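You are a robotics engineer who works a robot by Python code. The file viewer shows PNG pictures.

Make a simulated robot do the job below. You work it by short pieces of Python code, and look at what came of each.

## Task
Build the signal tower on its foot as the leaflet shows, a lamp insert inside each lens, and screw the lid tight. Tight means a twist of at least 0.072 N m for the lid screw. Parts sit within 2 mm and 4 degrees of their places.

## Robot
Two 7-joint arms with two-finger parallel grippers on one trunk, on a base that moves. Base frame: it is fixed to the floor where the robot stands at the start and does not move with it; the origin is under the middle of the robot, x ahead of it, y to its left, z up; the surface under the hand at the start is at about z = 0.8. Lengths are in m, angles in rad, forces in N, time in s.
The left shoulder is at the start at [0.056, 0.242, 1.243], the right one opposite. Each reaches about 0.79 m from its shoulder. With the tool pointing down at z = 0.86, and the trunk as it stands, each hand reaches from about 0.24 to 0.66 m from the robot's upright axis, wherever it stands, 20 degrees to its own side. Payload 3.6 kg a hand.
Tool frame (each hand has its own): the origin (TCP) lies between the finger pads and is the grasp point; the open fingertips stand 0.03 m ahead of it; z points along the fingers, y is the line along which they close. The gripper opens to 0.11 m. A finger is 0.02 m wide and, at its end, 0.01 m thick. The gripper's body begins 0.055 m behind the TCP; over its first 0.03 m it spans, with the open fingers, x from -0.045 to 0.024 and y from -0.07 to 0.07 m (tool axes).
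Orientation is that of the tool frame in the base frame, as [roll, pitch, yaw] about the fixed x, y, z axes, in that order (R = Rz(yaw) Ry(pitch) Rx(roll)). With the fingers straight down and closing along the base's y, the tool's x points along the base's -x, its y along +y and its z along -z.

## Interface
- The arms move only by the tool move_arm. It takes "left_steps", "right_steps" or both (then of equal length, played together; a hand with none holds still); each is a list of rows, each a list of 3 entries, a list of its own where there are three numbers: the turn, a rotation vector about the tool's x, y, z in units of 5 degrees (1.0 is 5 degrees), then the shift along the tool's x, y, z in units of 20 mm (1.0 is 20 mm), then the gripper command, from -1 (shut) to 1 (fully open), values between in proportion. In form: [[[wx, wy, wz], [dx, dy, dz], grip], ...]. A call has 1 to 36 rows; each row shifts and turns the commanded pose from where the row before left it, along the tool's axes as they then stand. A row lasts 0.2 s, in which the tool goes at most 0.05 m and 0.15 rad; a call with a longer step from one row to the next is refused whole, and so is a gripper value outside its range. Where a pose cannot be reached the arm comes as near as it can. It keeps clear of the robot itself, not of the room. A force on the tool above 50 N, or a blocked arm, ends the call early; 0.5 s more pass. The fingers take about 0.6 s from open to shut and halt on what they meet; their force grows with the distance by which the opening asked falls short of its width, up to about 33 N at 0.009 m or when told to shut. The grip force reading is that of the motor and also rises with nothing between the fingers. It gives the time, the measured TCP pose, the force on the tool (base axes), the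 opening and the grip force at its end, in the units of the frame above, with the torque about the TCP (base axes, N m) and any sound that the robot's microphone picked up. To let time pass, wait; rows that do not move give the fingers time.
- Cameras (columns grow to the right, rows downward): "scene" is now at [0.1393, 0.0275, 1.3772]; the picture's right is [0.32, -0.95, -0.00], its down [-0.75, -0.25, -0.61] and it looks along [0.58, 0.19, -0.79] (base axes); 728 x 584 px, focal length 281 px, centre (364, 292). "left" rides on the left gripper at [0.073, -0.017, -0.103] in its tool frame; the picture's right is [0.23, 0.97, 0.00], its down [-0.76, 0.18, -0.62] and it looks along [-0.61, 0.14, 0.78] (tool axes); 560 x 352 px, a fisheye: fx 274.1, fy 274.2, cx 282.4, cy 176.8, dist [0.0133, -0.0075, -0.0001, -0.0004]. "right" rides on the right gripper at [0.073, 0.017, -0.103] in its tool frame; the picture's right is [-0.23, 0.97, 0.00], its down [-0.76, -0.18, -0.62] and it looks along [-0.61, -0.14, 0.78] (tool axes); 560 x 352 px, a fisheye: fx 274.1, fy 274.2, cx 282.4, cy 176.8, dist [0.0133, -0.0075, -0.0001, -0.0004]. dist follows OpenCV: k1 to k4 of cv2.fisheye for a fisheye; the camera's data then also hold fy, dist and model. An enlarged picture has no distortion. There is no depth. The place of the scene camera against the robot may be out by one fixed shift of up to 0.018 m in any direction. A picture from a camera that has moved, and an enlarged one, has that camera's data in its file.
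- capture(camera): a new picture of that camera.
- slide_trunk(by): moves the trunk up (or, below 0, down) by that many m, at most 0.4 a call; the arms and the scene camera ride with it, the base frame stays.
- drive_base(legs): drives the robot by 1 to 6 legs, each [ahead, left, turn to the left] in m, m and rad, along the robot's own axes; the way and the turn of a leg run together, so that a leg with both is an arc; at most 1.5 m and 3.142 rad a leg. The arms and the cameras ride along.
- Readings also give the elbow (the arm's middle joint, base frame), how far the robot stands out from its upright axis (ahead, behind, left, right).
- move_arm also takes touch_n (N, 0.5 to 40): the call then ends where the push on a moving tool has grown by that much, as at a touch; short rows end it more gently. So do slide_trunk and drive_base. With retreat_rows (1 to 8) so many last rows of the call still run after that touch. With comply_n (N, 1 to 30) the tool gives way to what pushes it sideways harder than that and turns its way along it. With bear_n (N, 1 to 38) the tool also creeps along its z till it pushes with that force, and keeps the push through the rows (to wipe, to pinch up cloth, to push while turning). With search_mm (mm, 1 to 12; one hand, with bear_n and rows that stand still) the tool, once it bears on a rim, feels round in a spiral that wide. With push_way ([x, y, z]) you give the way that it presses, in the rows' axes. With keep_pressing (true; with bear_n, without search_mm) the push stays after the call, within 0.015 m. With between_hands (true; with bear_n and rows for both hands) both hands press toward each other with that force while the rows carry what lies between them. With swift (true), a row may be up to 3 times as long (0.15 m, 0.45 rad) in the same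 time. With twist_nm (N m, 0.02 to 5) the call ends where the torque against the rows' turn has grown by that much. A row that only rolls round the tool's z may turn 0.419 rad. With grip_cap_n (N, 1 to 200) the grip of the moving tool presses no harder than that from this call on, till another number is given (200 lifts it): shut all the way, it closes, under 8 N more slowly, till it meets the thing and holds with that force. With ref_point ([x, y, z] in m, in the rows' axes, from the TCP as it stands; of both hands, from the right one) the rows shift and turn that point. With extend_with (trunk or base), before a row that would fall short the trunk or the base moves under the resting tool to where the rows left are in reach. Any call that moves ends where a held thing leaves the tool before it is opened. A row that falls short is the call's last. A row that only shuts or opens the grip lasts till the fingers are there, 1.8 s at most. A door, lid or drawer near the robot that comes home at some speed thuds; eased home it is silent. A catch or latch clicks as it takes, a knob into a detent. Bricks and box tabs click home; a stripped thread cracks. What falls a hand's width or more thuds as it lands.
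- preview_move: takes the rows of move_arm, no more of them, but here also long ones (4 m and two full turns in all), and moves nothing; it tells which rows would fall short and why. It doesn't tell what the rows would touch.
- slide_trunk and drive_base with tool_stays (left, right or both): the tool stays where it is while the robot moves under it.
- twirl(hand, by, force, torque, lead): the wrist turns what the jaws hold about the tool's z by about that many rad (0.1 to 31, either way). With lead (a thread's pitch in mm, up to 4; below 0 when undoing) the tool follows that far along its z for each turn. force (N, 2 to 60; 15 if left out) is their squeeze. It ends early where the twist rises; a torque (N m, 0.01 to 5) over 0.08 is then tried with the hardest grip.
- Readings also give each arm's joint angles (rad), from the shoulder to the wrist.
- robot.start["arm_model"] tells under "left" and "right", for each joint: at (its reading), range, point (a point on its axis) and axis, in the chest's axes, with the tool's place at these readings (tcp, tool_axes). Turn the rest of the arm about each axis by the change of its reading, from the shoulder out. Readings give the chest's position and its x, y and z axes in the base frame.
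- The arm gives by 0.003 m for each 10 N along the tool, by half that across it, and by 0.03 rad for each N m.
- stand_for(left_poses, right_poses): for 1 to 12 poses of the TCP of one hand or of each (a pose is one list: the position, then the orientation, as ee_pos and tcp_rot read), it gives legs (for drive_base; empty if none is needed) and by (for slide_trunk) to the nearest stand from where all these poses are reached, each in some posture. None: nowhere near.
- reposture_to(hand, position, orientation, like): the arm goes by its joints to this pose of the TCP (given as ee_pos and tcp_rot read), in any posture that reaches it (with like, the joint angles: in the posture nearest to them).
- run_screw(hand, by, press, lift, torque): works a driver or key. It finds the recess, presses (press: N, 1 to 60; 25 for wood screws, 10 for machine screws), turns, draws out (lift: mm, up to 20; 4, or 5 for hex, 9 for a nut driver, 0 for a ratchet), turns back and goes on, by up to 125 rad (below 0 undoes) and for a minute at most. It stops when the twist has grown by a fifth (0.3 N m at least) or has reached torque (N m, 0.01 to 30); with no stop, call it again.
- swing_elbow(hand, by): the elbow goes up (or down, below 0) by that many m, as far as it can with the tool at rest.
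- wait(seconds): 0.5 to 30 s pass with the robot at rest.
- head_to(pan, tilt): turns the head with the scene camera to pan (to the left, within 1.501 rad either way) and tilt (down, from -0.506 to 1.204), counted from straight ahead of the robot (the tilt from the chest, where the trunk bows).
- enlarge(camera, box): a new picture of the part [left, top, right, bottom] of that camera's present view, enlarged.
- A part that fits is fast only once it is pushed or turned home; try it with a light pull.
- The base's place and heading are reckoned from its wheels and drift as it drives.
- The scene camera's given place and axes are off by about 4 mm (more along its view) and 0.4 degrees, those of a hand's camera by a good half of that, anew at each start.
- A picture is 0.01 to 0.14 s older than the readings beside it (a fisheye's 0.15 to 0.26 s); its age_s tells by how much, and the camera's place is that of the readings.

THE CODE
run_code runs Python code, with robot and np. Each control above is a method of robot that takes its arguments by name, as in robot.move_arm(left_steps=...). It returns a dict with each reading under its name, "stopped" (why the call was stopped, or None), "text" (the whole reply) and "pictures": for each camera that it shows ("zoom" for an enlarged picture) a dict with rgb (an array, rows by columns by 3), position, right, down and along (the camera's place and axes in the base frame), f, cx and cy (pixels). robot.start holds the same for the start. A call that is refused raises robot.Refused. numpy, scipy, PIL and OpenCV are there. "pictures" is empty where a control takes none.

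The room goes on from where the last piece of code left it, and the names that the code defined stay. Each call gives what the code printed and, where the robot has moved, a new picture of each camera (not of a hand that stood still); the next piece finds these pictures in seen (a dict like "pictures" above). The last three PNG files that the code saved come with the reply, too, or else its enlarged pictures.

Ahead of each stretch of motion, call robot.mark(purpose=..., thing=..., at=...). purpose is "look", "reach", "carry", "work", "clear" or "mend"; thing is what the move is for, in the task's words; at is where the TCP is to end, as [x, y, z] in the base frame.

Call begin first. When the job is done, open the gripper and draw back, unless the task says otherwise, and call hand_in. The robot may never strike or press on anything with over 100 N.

Request:
begin()

```text
The code runs in /workdir/runs/start0.
time_s: 0.0
left_ee_pos: [0.4834, 0.1795, 1.2349]
left_tcp_rot: [-3.141, 0.0, -3.139]
left_wrist_force: [-0.4, -0.2, -0.3]
left_wrist_torque: [0.03, -0.05, 0.03]
left_grip_width: 0.1102
left_grip_force: 0.0
left_joint angles: [2.155, 0.606, -1.691, 1.56, 2.712, -2.15, 1.709]
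left_elbow: [0.2986, 0.3968, 1.3654]
right_ee_pos: [0.434, -0.1909, 1.2204]
right_tcp_rot: [3.141, -0.001, 3.141]
right_wrist_force: [-0.4, -0.4, 0.3]
right_wrist_torque: [0.01, 0.02, 0.02]
right_grip_width: 0.11
right_grip_force: 0.0
right_joint angles: [2.215, 0.731, -1.737, 1.81, -1.827, 2.061, -2.768]
right_elbow: [0.2758, -0.4289, 1.3708]
trunk travel left (down, up): [-0.358, 0.405]
robot x, y, heading: [-0.0025, -0.0017, 0.002]
stands out: [0.538, 0.27, 0.465, 0.497]
chest position: [0.0352, -0.0004, 1.2455]
chest axes: [[0.9949, 0.0, -0.1006], [0.0, 1.0, 0.0], [0.1006, 0.0, 0.9949]]
head pan, tilt: [0.323, 0.915]
at 0 s; pictures: scene, right, left
```

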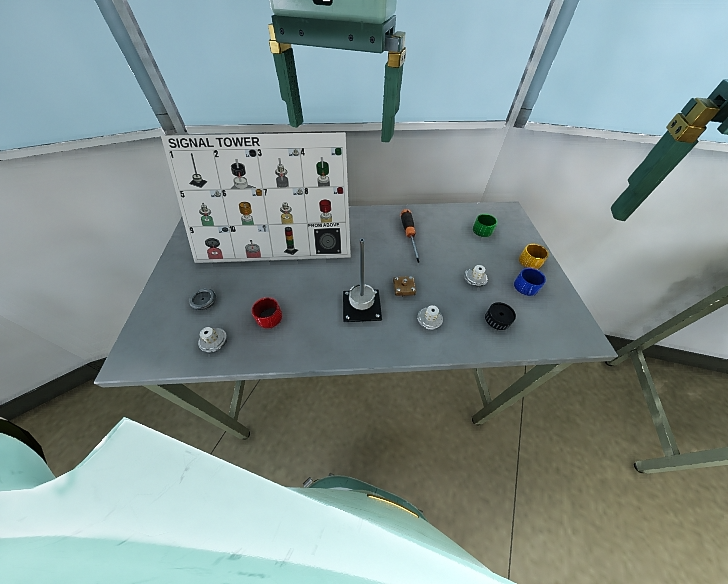

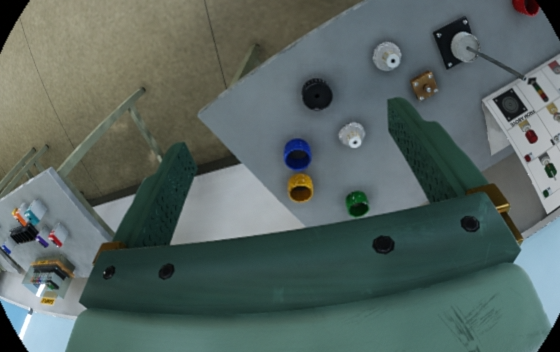

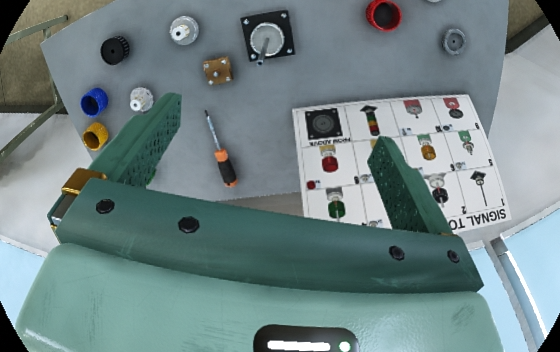

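```python
from PIL import Image
import cv2
def save(p,name,scale=1):
    im=Image.fromarray(np.asarray(p['rgb']).astype(np.uint8))
    if scale!=1: im=im.resize((int(im.width*scale),int(im.height*scale)),Image.LANCZOS)
    im.save(name)
r=robot.enlarge(camera='scene',box=[155,125,360,270])
print(r['text']); z=r['pictures']['zoom']; print({k:(v if k!='rgb' else v.shape) for k,v in z.items()})
save(z,'a.png')
r=robot.enlarge(camera='scene',box=[160,145,260,225]);save(r['pictures']['zoom'],'b.png')
r=robot.enlarge(camera='scene',box=[255,145,355,225]);save(r['pictures']['zoom'],'c.png')
print(robot.start.keys()); print(robot.start['arm_model'])
```

```text
3.55 times; it has an f, cx and cy of its own
{'position': array([0.1393, 0.0275, 1.3772]), 'right': array([ 3.180e-01, -9.481e-01, -2.000e-04]), 'down': array([-0.751 , -0.2518, -0.6104]), 'along': array([ 0.5786,  0.1942, -0.7921]), 'f': 997.2, 'cx': 742.2, 'cy': 627.6, 'age_s': 0.081, 'rgb': (584, 728, 3)}
dict_keys(['stopped', 'text', 'time_s', 'left_ee_pos', 'left_tcp_rot', 'left_wrist_force', 'left_wrist_torque', 'left_grip_width', 'left_grip_force', 'left_joint angles', 'left_elbow', 'right_ee_pos', 'right_tcp_rot', 'right_wrist_force', 'right_wrist_torque', 'right_grip_width', 'right_grip_force', 'right_joint angles', 'right_elbow', 'trunk travel left (down, up)', 'robot x, y, heading', 'stands out', 'chest position', 'chest axes', 'head pan, tilt', 'pictures', 'arm_model'])
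{'left': {'at': [2.15461, 0.60615, -1.69157, 1.55963, 2.71311, -2.15025, 1.7092], 'range': [[-1.15192, 2.96706], [-0.40143, 2.56563], [-2.56563, 2.56563], [0.03491, 2.51327], [-2.86234, 2.86234], [-2.86234, 2.86234], [-3.00197, 3.00197]], 'point': [[0.0193, 0.1737, 0.0002], [0.0193, 0.2417, 0.0002], [0.0835, 0.295, 0.0427], [0.2489, 0.3957, 0.1479], [0.319, 0.3379, 0.181], [0.4259, 0.1794, 0.2234], [0.4314, 0.1794, 0.1686]], 'axis': [[0.0, -1.0, 0.0], [-0.5517, 0.0, 0.834], [-0.6855, -0.5696, -0.4534], [0.4905, 0.099, -0.8658], [-0.5457, 0.8095, -0.2165], [-0.9037, 0.1187, 0.4113], [-0.1006, 0.0001, 0.9949]], 'slides': [False, False, False, False, False, False, False], 'tcp': [0.445, 0.1794, 0.0343], 'tool_axes': [[-0.9949, -0.001, -0.1006], [-0.0009, 1.0, -0.0002], [0.1006, -0.0001, -0.9949]]}, 'right': {'at': [2.21535, 0.73077, -1.73625, 1.81043, -1.82771, 2.06123, -2.76862], 'range': [[-1.15192, 2.96706], [-0.40143, 2.56563], [-2.56563, 2.56563], [0.03491, 2.51327], [-2.86234, 2.86234], [-2.86234, 2.86234], [-3.00197, 3.00197]], 'point': [[0.0193, -0.1737, 0.0002], [0.0193, -0.2417, 0.0002], [0.075, -0.3042, 0.0421], [0.2232, -0.4285, 0.1476], [0.2873, -0.362, 0.176], [0.3786, -0.1912, 0.2055], [0.3841, -0.1912, 0.1508]], 'axis': [[0.0, -1.0, 0.0], [0.6013, 0.0, -0.799], [0.595, -0.6674, 0.4478], [-0.5053, 0.1226, 0.8542], [0.466, 0.8719, 0.1505], [-0.2641, 0.8062, -0.5295], [0.1005, -0.0001, -0.9949]], 'slides': [False, False, False, False, False, False, False], 'tcp': [0.3977, -0.1913, 0.0164], 'tool_axes': [[-0.9949, -0.0005, -0.1005], [-0.0004, 1.0, -0.0001], [0.1005, -0.0001, -0.9949]]}}
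at 0 s; pictures: a.png, b.png, c.png
```

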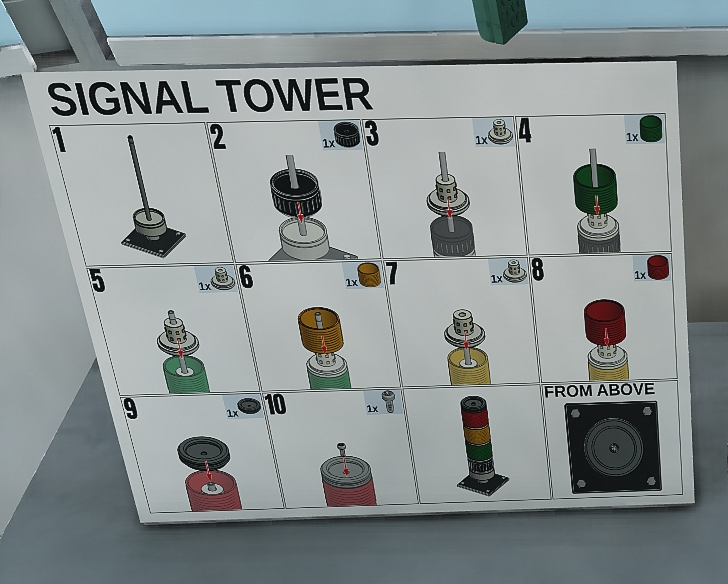

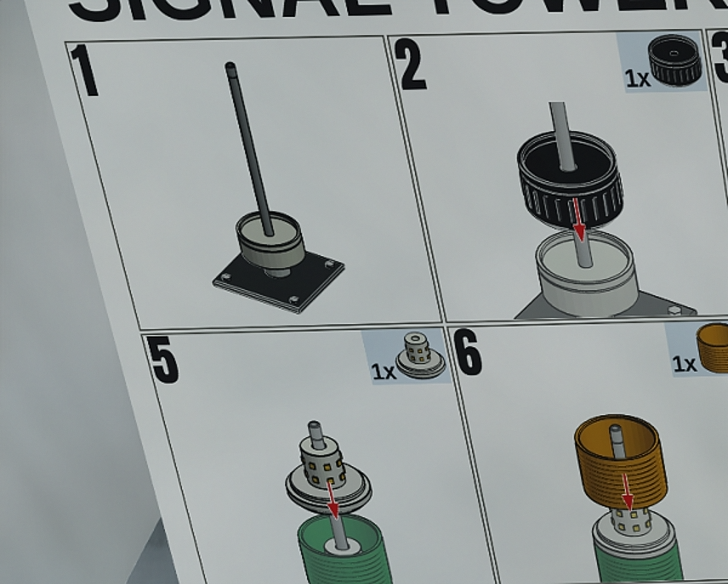

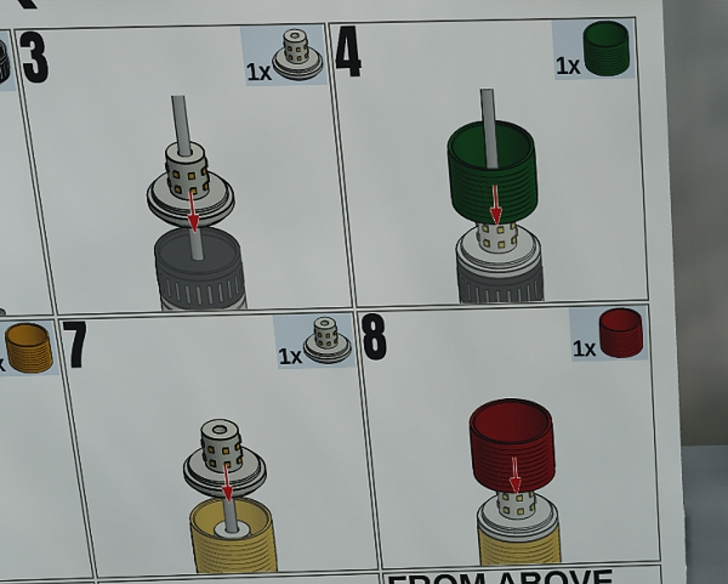

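```python
def zoom(cam,box,name=None):
    r=robot.enlarge(camera=cam,box=box); z=r['pictures']['zoom']
    if name: save(z,name)
    return z
z=zoom('scene',[185,215,275,270],'a.png')
z=zoom('scene',[265,215,355,270],'b.png')
z=zoom('scene',[320,230,440,335],'c.png')
```

```text
at 0 s; pictures: a.png, b.png, c.png
```

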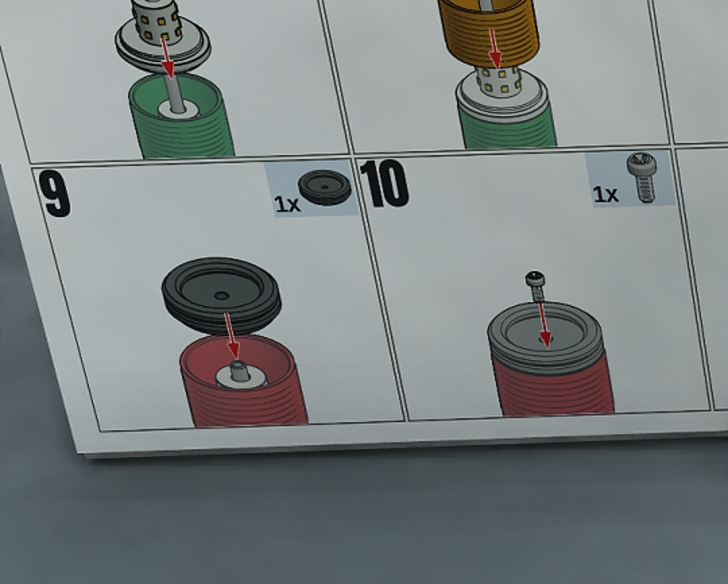

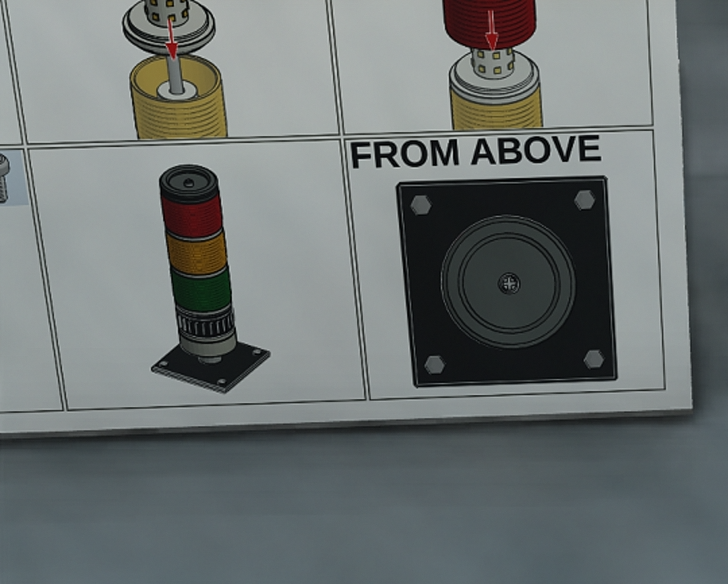

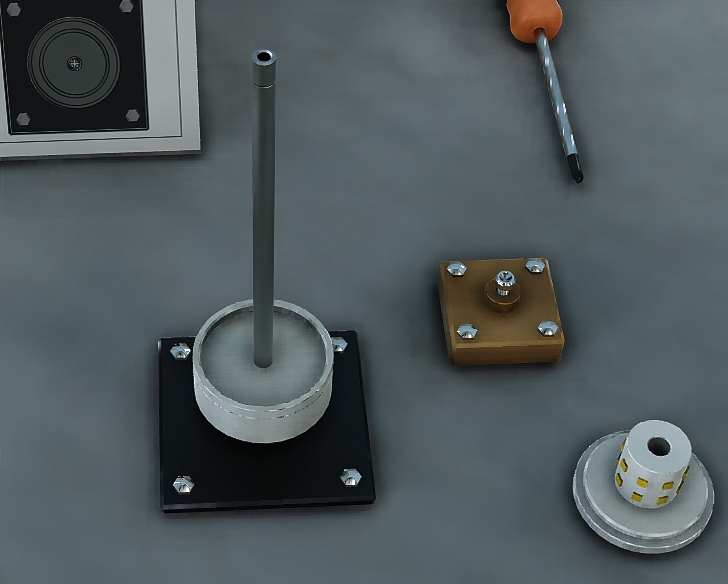

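```python
z=zoom('scene',[175,270,295,365],'a.png')
z=zoom('scene',[440,240,560,340],'b.png')
z=zoom('scene',[385,195,505,290],'c.png')
```

```text
at 0 s; pictures: a.png, b.png, c.png
```

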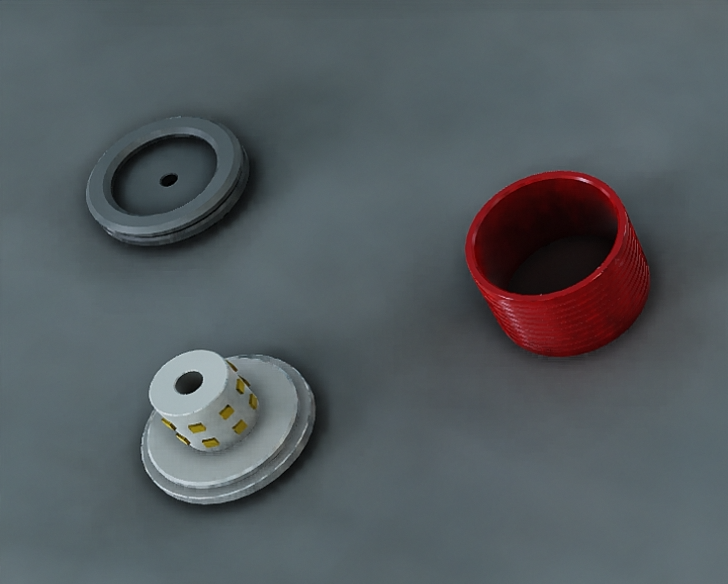

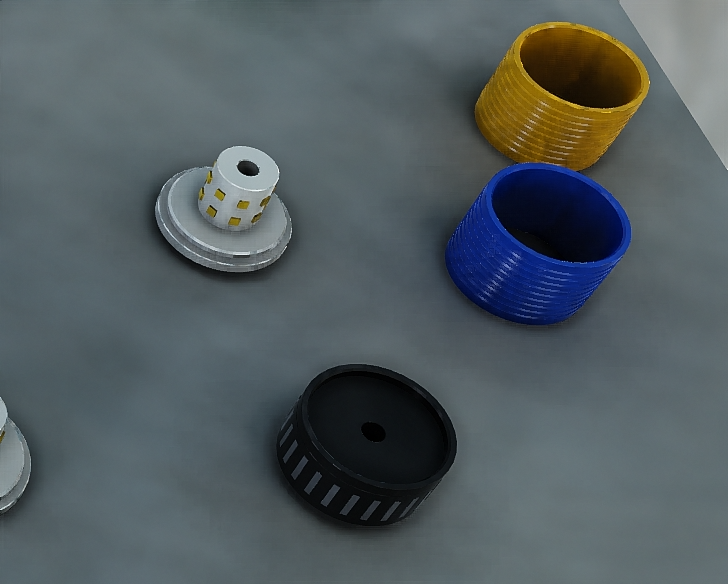

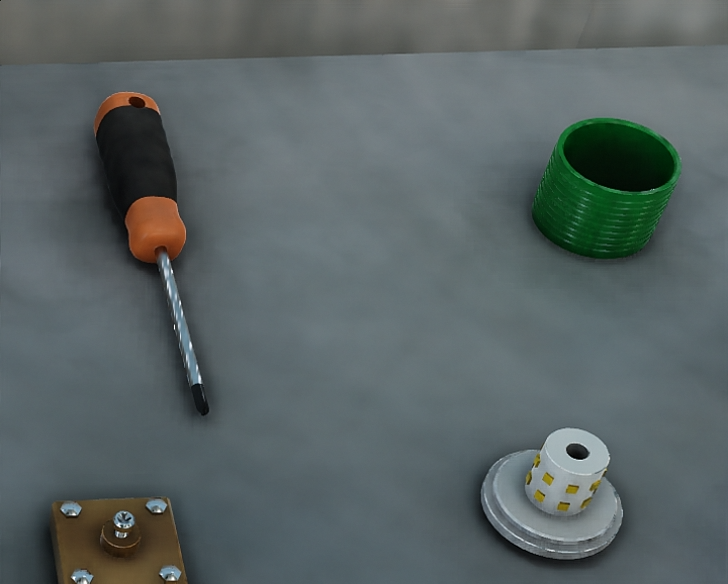

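```python
from scipy.spatial.transform import Rotation as Rot
from scipy.optimize import least_squares
def ray(p,u,v):
    fx=p['f']; fy=p.get('fy',fx)
    x=(u-p['cx'])/fx; y=(v-p['cy'])/fy
    if p.get('dist') is not None and 'model' in p:
        k=p['dist']; td=np.hypot(x,y); t=td
        for _ in range(20):
            t=td/(1+k[0]*t**2+k[1]*t**4+k[2]*t**6+k[3]*t**8)
        d=np.array([np.sin(t)*x/max(td,1e-9),np.sin(t)*y/max(td,1e-9),np.cos(t)])
    else: d=np.array([x,y,1.])
    w=d[0]*np.array(p['right'])+d[1]*np.array(p['down'])+d[2]*np.array(p['along'])
    return np.array(p['position']),w/np.linalg.norm(w)
def proj(p,X):
    X=np.atleast_2d(X)-np.array(p['position'])
    x=X@np.array(p['right']);y=X@np.array(p['down']);z=X@np.array(p['along'])
    fx=p['f']; fy=p.get('fy',fx)
    if p.get('dist') is not None and 'model' in p:
        k=p['dist']; r=np.hypot(x,y); t=np.arctan2(r,z); td=t*(1+k[0]*t**2+k[1]*t**4+k[2]*t**6+k[3]*t**8)
        return np.c_[p['cx']+fx*td*x/r,p['cy']+fy*td*y/r]
    return np.c_[p['cx']+fx*x/z,p['cy']+fy*y/z]
def atz(p,u,v,z):
    o,d=ray(p,u,v); return o+d*(z-o[2])/d[2]
def tri(*obs):
    A=np.zeros((3,3));b=np.zeros(3);R=[]
    for p,u,v in obs:
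        o,d=ray(p,u,v); M=np.eye(3)-np.outer(d,d); A+=M;b+=M@o;R.append((o,M))
    X=np.linalg.solve(A,b)
    return X,[round(float(np.linalg.norm(M@(X-o)))*1000,2) for o,M in R]
np.set_printoptions(precision=4,suppress=True,linewidth=150)
S0=robot.start['pictures']
print({k:(v if k!='rgb' else v.shape) for k,v in S0['left'].items()})
zs=zoom('scene',[320,230,440,335])
zl=zoom('left',[160,0,310,100],'a.png')
zr=zoom('right',[370,5,540,110],'b.png')
zr2=zoom('right',[250,65,420,225],'c.png')
print({k:(v if k!='rgb' else v.shape) for k,v in zl.items()})
```

```text
{'position': array([0.4105, 0.1622, 1.3366]), 'right': array([-0.2284,  0.9735, -0.0006]), 'down': array([0.7606, 0.1788, 0.6242]), 'along': array([ 0.6078,  0.1422, -0.7813]), 'f': 274.1, 'cx': 282.4, 'cy': 176.8, 'fy': 274.2, 'dist': array([ 0.0133, -0.0075, -0.0001, -0.0004]), 'model': 'fisheye', 'age_s': 0.243, 'rgb': (352, 560, 3)}
{'position': array([0.4105, 0.1622, 1.3366]), 'right': array([-0.2284,  0.9735, -0.0006]), 'down': array([0.7606, 0.1788, 0.6242]), 'along': array([ 0.6078,  0.1422, -0.7813]), 'f': 822.9, 'cx': 463.5, 'cy': 733.2, 'age_s': 0.243, 'rgb': (560, 560, 3)}
at 0 s; pictures: a.png, b.png, c.png
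```

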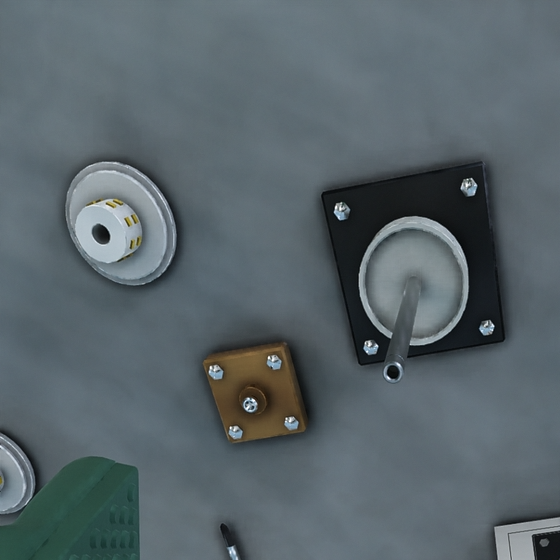

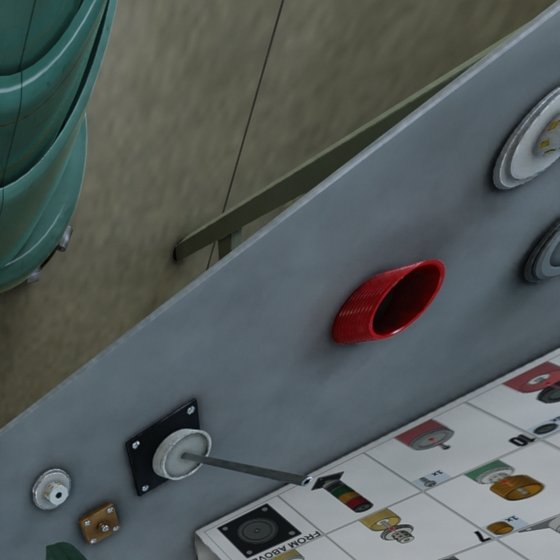

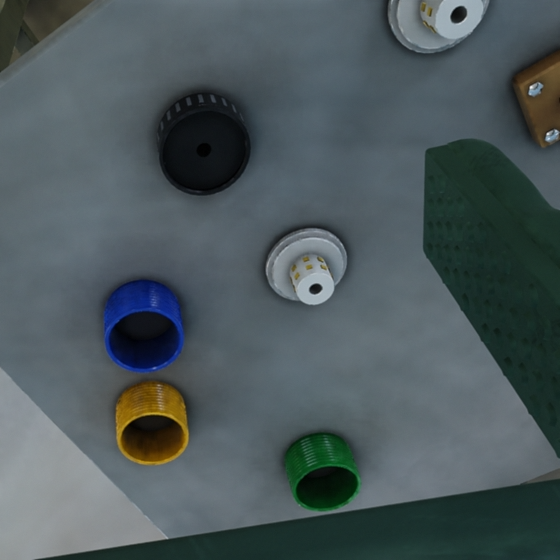

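```python
print('rod top',tri((zs,264,56),(zl,393,372),(zr,308,481)))
print('rod top L-R',tri((zl,393,372),(zr,308,481)))
print('screw',tri((zs,505,278),(zl,250,405),(zr,104,527)))
print('ins1',tri((zs,658,446),(zl,100.5,234),(zr2,459,14)))
print('bolt',tri((zs,183,484),(zl,469,186),(zr,191,409)))
print('bolt',tri((zs,350.5,476),(zl,341,211),(zr,135,444)))
def zoom_at(cam,X,half=30,name=None):
    p=robot.capture(camera=cam)['pictures'][cam]
    u,v=proj(p,X)[0]
    H,W=p['rgb'].shape[:2]
    l=int(np.clip(u-half,0,W-2*half)); t=int(np.clip(v-half,0,H-2*half))
    return zoom(cam,[l,t,l+2*half,t+2*half],name)
def mosaic(ims,name,cols=3):
    ims=[np.asarray(i['rgb'] if isinstance(i,dict) else i).astype(np.uint8) for i in ims]
    h=max(i.shape[0] for i in ims); w=max(i.shape[1] for i in ims)
    rows=(len(ims)+cols-1)//cols
    M=np.zeros((rows*h,min(cols,len(ims))*w,3),np.uint8)
    for k,i in enumerate(ims): M[(k//cols)*h:(k//cols)*h+i.shape[0],(k%cols)*w:(k%cols)*w+i.shape[1]]=i
    Image.fromarray(M).save(name)
```

```text
rod top (array([0.4975, 0.1537, 1.0307]), [4.71, 3.37, 3.46])
rod top L-R (array([0.4976, 0.1563, 1.0241]), [0.18, 0.18])
screw (array([0.5838, 0.073 , 0.8505]), [5.86, 3.7, 4.8])
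ins1 (array([ 0.5139, -0.0045,  0.8583]), [4.24, 3.55, 2.4])
bolt (array([0.4537, 0.1734, 0.8301]), [3.68, 1.61, 3.74])
bolt (array([0.4799, 0.1099, 0.8283]), [4.13, 2.26, 4.05])
at 0 s; pictures: none, as the robot has not moved
```

```python
print('screw',tri((zl,250,405),(zr,104,527)))
print('ins1',tri((zl,100.5,234),(zr2,459,14)))
print('bolt',tri((zl,469,186),(zr,191,409)))
print('bolt',tri((zl,341,211),(zr,135,444)))
def topview(p,c,z,half=0.05,n=400):
    # orthographic resample on plane z: image up=+x, image left=+y
    g=(np.arange(n)-(n-1)/2)*2*half/n
    YY,XX=np.meshgrid(c[1]-g,c[0]-g)
    uv=proj(p,np.c_[XX.ravel(),YY.ravel(),np.full(n*n,z)]).astype(np.float32)
    return cv2.remap(np.asarray(p['rgb']).astype(np.uint8),uv[:,0].reshape(n,n),uv[:,1].reshape(n,n),cv2.INTER_CUBIC)
def lookat(p,X,half=0.05,n=400,up=(0,0,1)):
    # virtual pinhole camera at the same place, centred on X
    o=np.array(p['position']); a=np.array(X)-o; D=np.linalg.norm(a); a/=D
    r=np.cross(a,np.array(up,float)); r/=np.linalg.norm(r); d=np.cross(a,r)
    f=n/2/(half/D); g=(np.arange(n)-(n-1)/2)/f
    U,V=np.meshgrid(g,g)
    P=o+a+U.reshape(-1,1)*r+V.reshape(-1,1)*d
    uv=proj(p,P).astype(np.float32)
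    im=cv2.remap(np.asarray(p['rgb']).astype(np.uint8),uv[:,0].reshape(n,n),uv[:,1].reshape(n,n),cv2.INTER_CUBIC)
    return dict(rgb=im,position=o,right=r,down=d,along=a,f=f,cx=(n-1)/2,cy=(n-1)/2)
def view(cam,X,half=0.05,n=400,up=(1,0,0.3)):
    p=robot.capture(camera=cam)['pictures'][cam]
    o=np.array(p['position']); a=np.array(X)-o; a/=np.linalg.norm(a)
    r=np.cross(a,np.array(up,float)); r/=np.linalg.norm(r); d=np.cross(a,r)
    uv=proj(p,[np.array(X)+half*(i*r+j*d) for i in(-1,0,1) for j in(-1,0,1)])
    H,W=p['rgb'].shape[:2]
    l,t=np.floor(uv.min(0)); rr,b=np.ceil(uv.max(0))
    box=[int(np.clip(l,0,W-10)),int(np.clip(t,0,H-10)),int(np.clip(rr,10,W)),int(np.clip(b,10,H))]
    z=zoom(cam,box)
    return lookat(z,X,half,n,up)
zT=0.805
obj=dict(black=(500,314),ins2=(480,268),green=(486,219),amber=(536,251),blue=(532,275),red=(265,309),lid=(202,299),ins3=(206,333))
for k,(u,v) in obj.items(): print(k,atz(S0['scene'],u,v,0.855))
```

```text
screw (array([0.5852, 0.0747, 0.8397]), [0.73, 0.73])
ins1 (array([ 0.514 , -0.0035,  0.8511]), [0.04, 0.04])
bolt (array([0.4531, 0.1751, 0.8224]), [0.64, 0.64])
bolt (array([0.4795, 0.1113, 0.8198]), [0.85, 0.85])
black [ 0.5582 -0.1495  0.855 ]
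ins2 [ 0.6856 -0.0967  0.855 ]
green [ 0.8911 -0.098   0.855 ]
amber [ 0.7951 -0.2323  0.855 ]
blue [ 0.7023 -0.2199  0.855 ]
red [0.4045 0.3508 0.855 ]
lid [0.3828 0.5029 0.855 ]
ins3 [0.3112 0.437  0.855 ]
at 0 s; pictures: none, as the robot has not moved
```

```python
V={}
P0=dict(foot=[0.497,0.156,0.85],rod=[0.4976,0.1563,1.02],screw=[0.585,0.075,0.83],ins1=[0.514,-0.0035,0.835],black=[0.565,-0.155,0.83],ins2=[0.69,-0.098,0.835],green=[0.895,-0.10,0.835],amber=[0.80,-0.235,0.835],blue=[0.705,-0.222,0.835],red=[0.405,0.355,0.835],lid=[0.395,0.535,0.82],ins3=[0.312,0.44,0.835])
H0=dict(foot=0.075,rod=0.025,screw=0.045)
for k,X in P0.items():
    for cam in ('scene','left','right'):
        try: V[k,cam]=view(cam,X,H0.get(k,0.05))
        except Exception as e: print(k,cam,e); V[k,cam]=np.zeros((400,400,3))
def mos(keys,name): mosaic([V[k,c] for k in keys for c in ('scene','left','right')],name)
mos(['foot','rod','screw'],'a.png');mos(['ins1','black','ins2'],'b.png');mos(['green','amber','red'],'c.png')
```

```text
at 0 s; pictures: a.png, b.png, c.png
```

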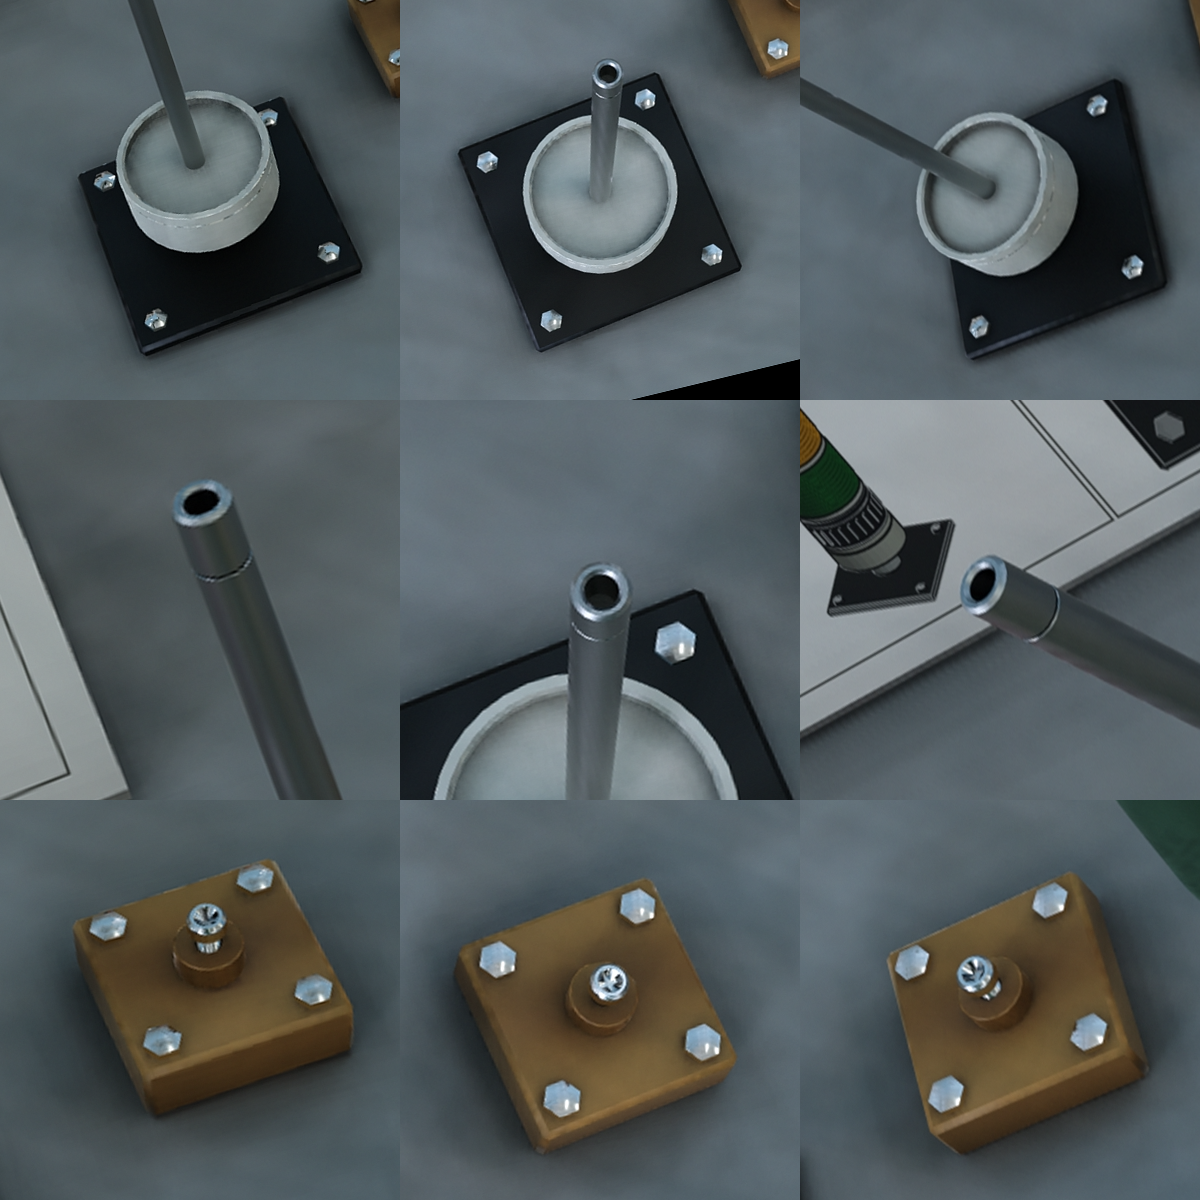

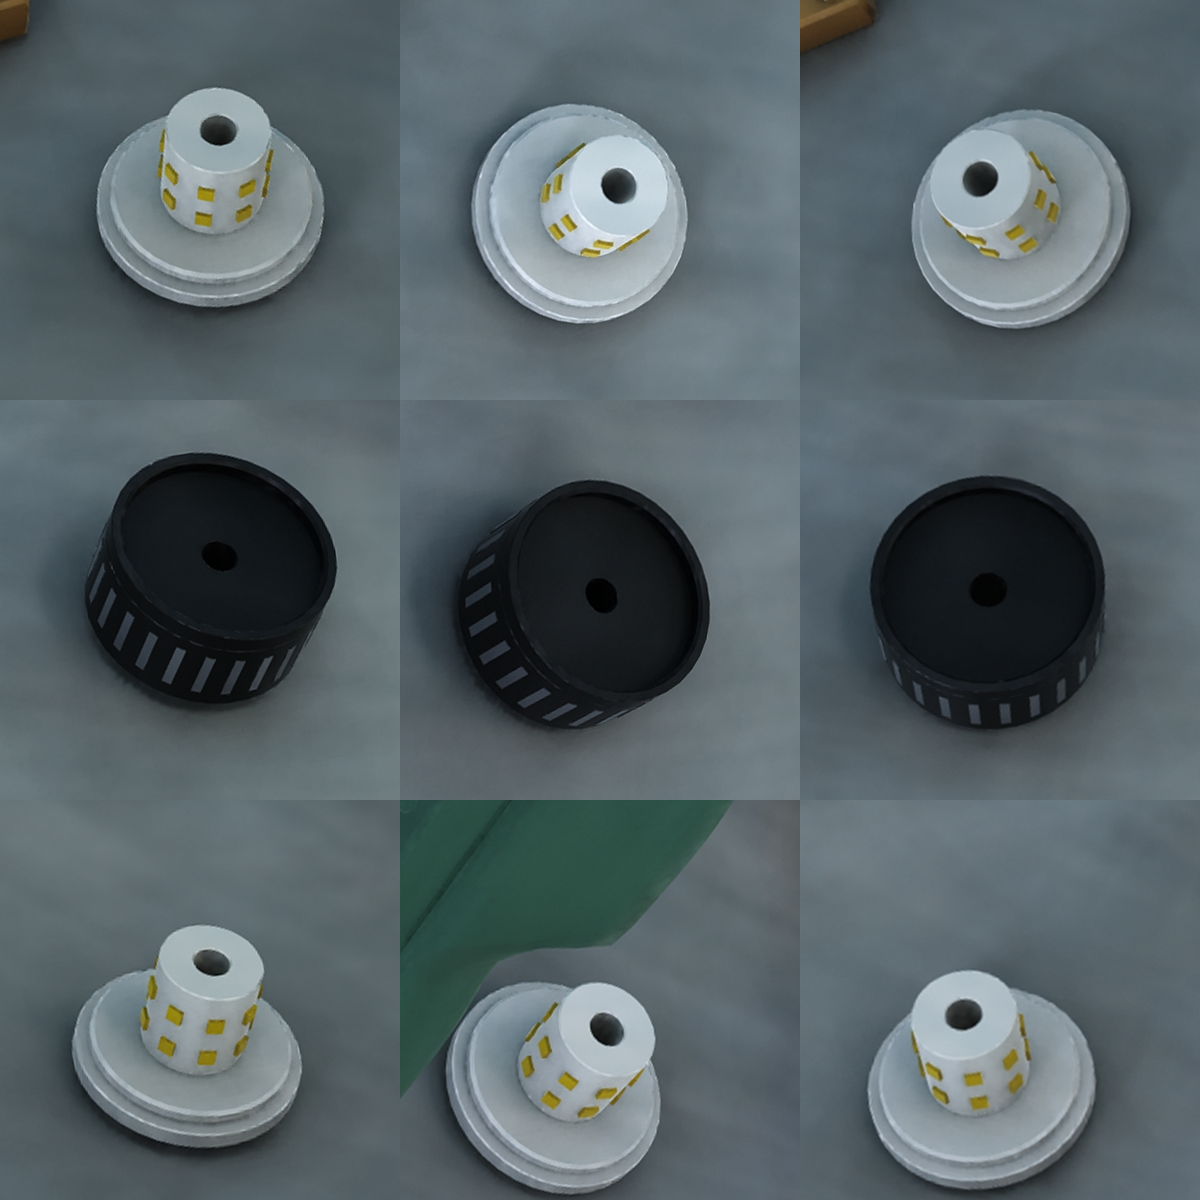

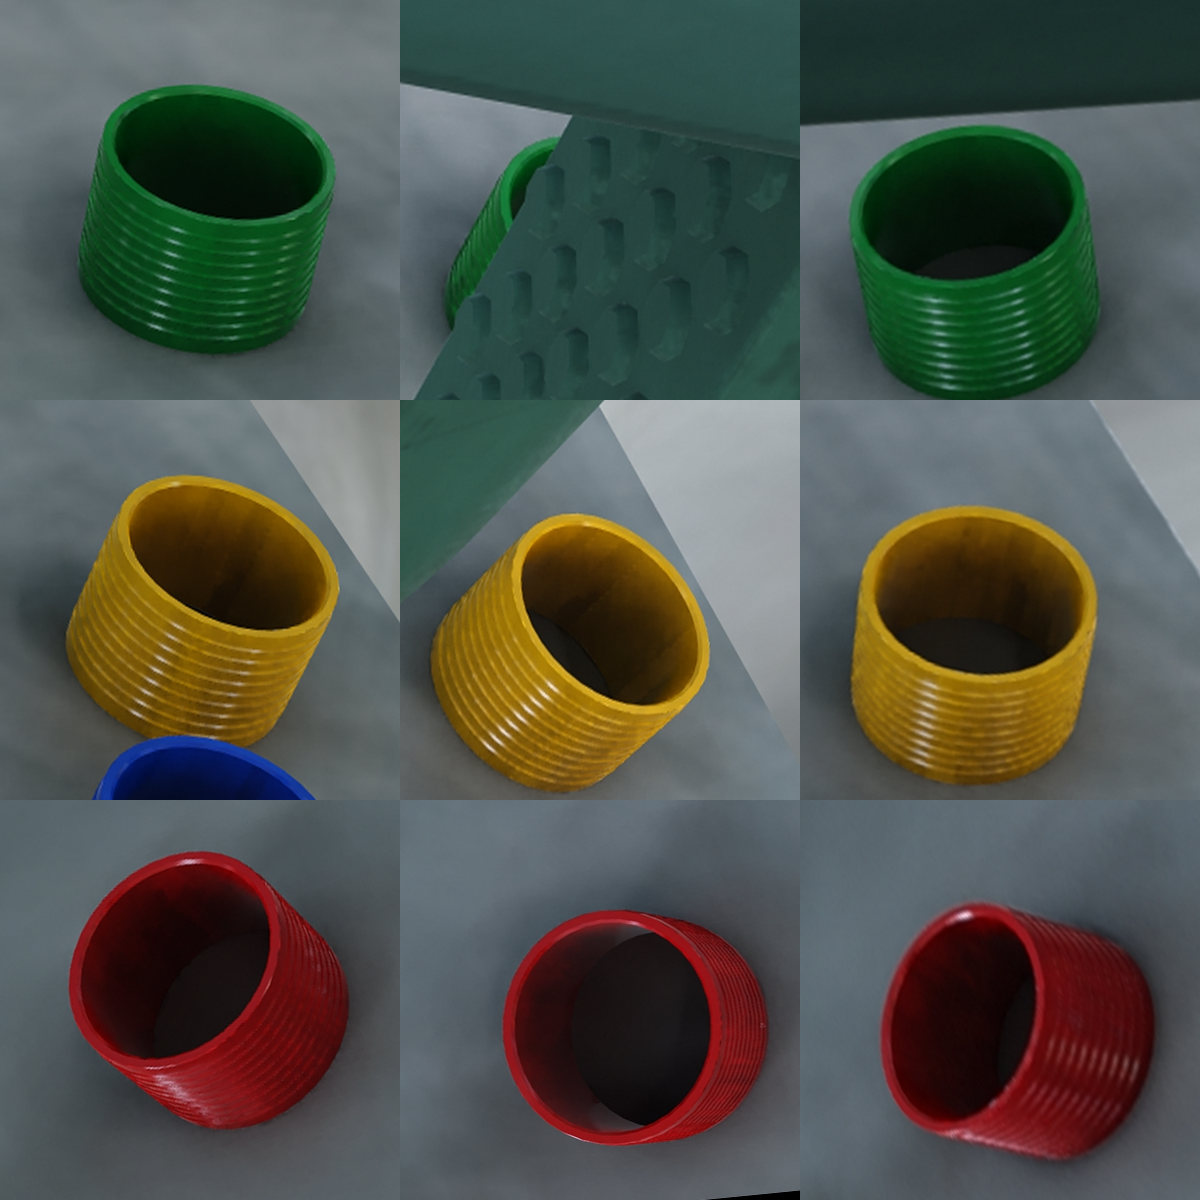

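```python
P0['drv']=atz(S0['scene'],411,235,0.83); print(P0['drv'])
for cam in ('scene','left','right'): V['drv',cam]=view(cam,P0['drv'],0.11)
mos(['lid','ins3','drv'],'a.png')
V['lidz']=view('scene',[0.395,0.53,0.825],0.04,800); V['scz']=view('scene',[0.585,0.075,0.85],0.018,800)
mosaic([V['lidz'],V['scz']],'b.png')
mosaic([zoom('scene',[200,236,226,262]),zoom('scene',[238,236,264,262]),zoom('scene',[255,224,271,238]),zoom('scene',[225,160,255,190])],'c.png',2)
```

```text
[0.7815 0.0984 0.83  ]
at 0 s; pictures: a.png, b.png, c.png
```

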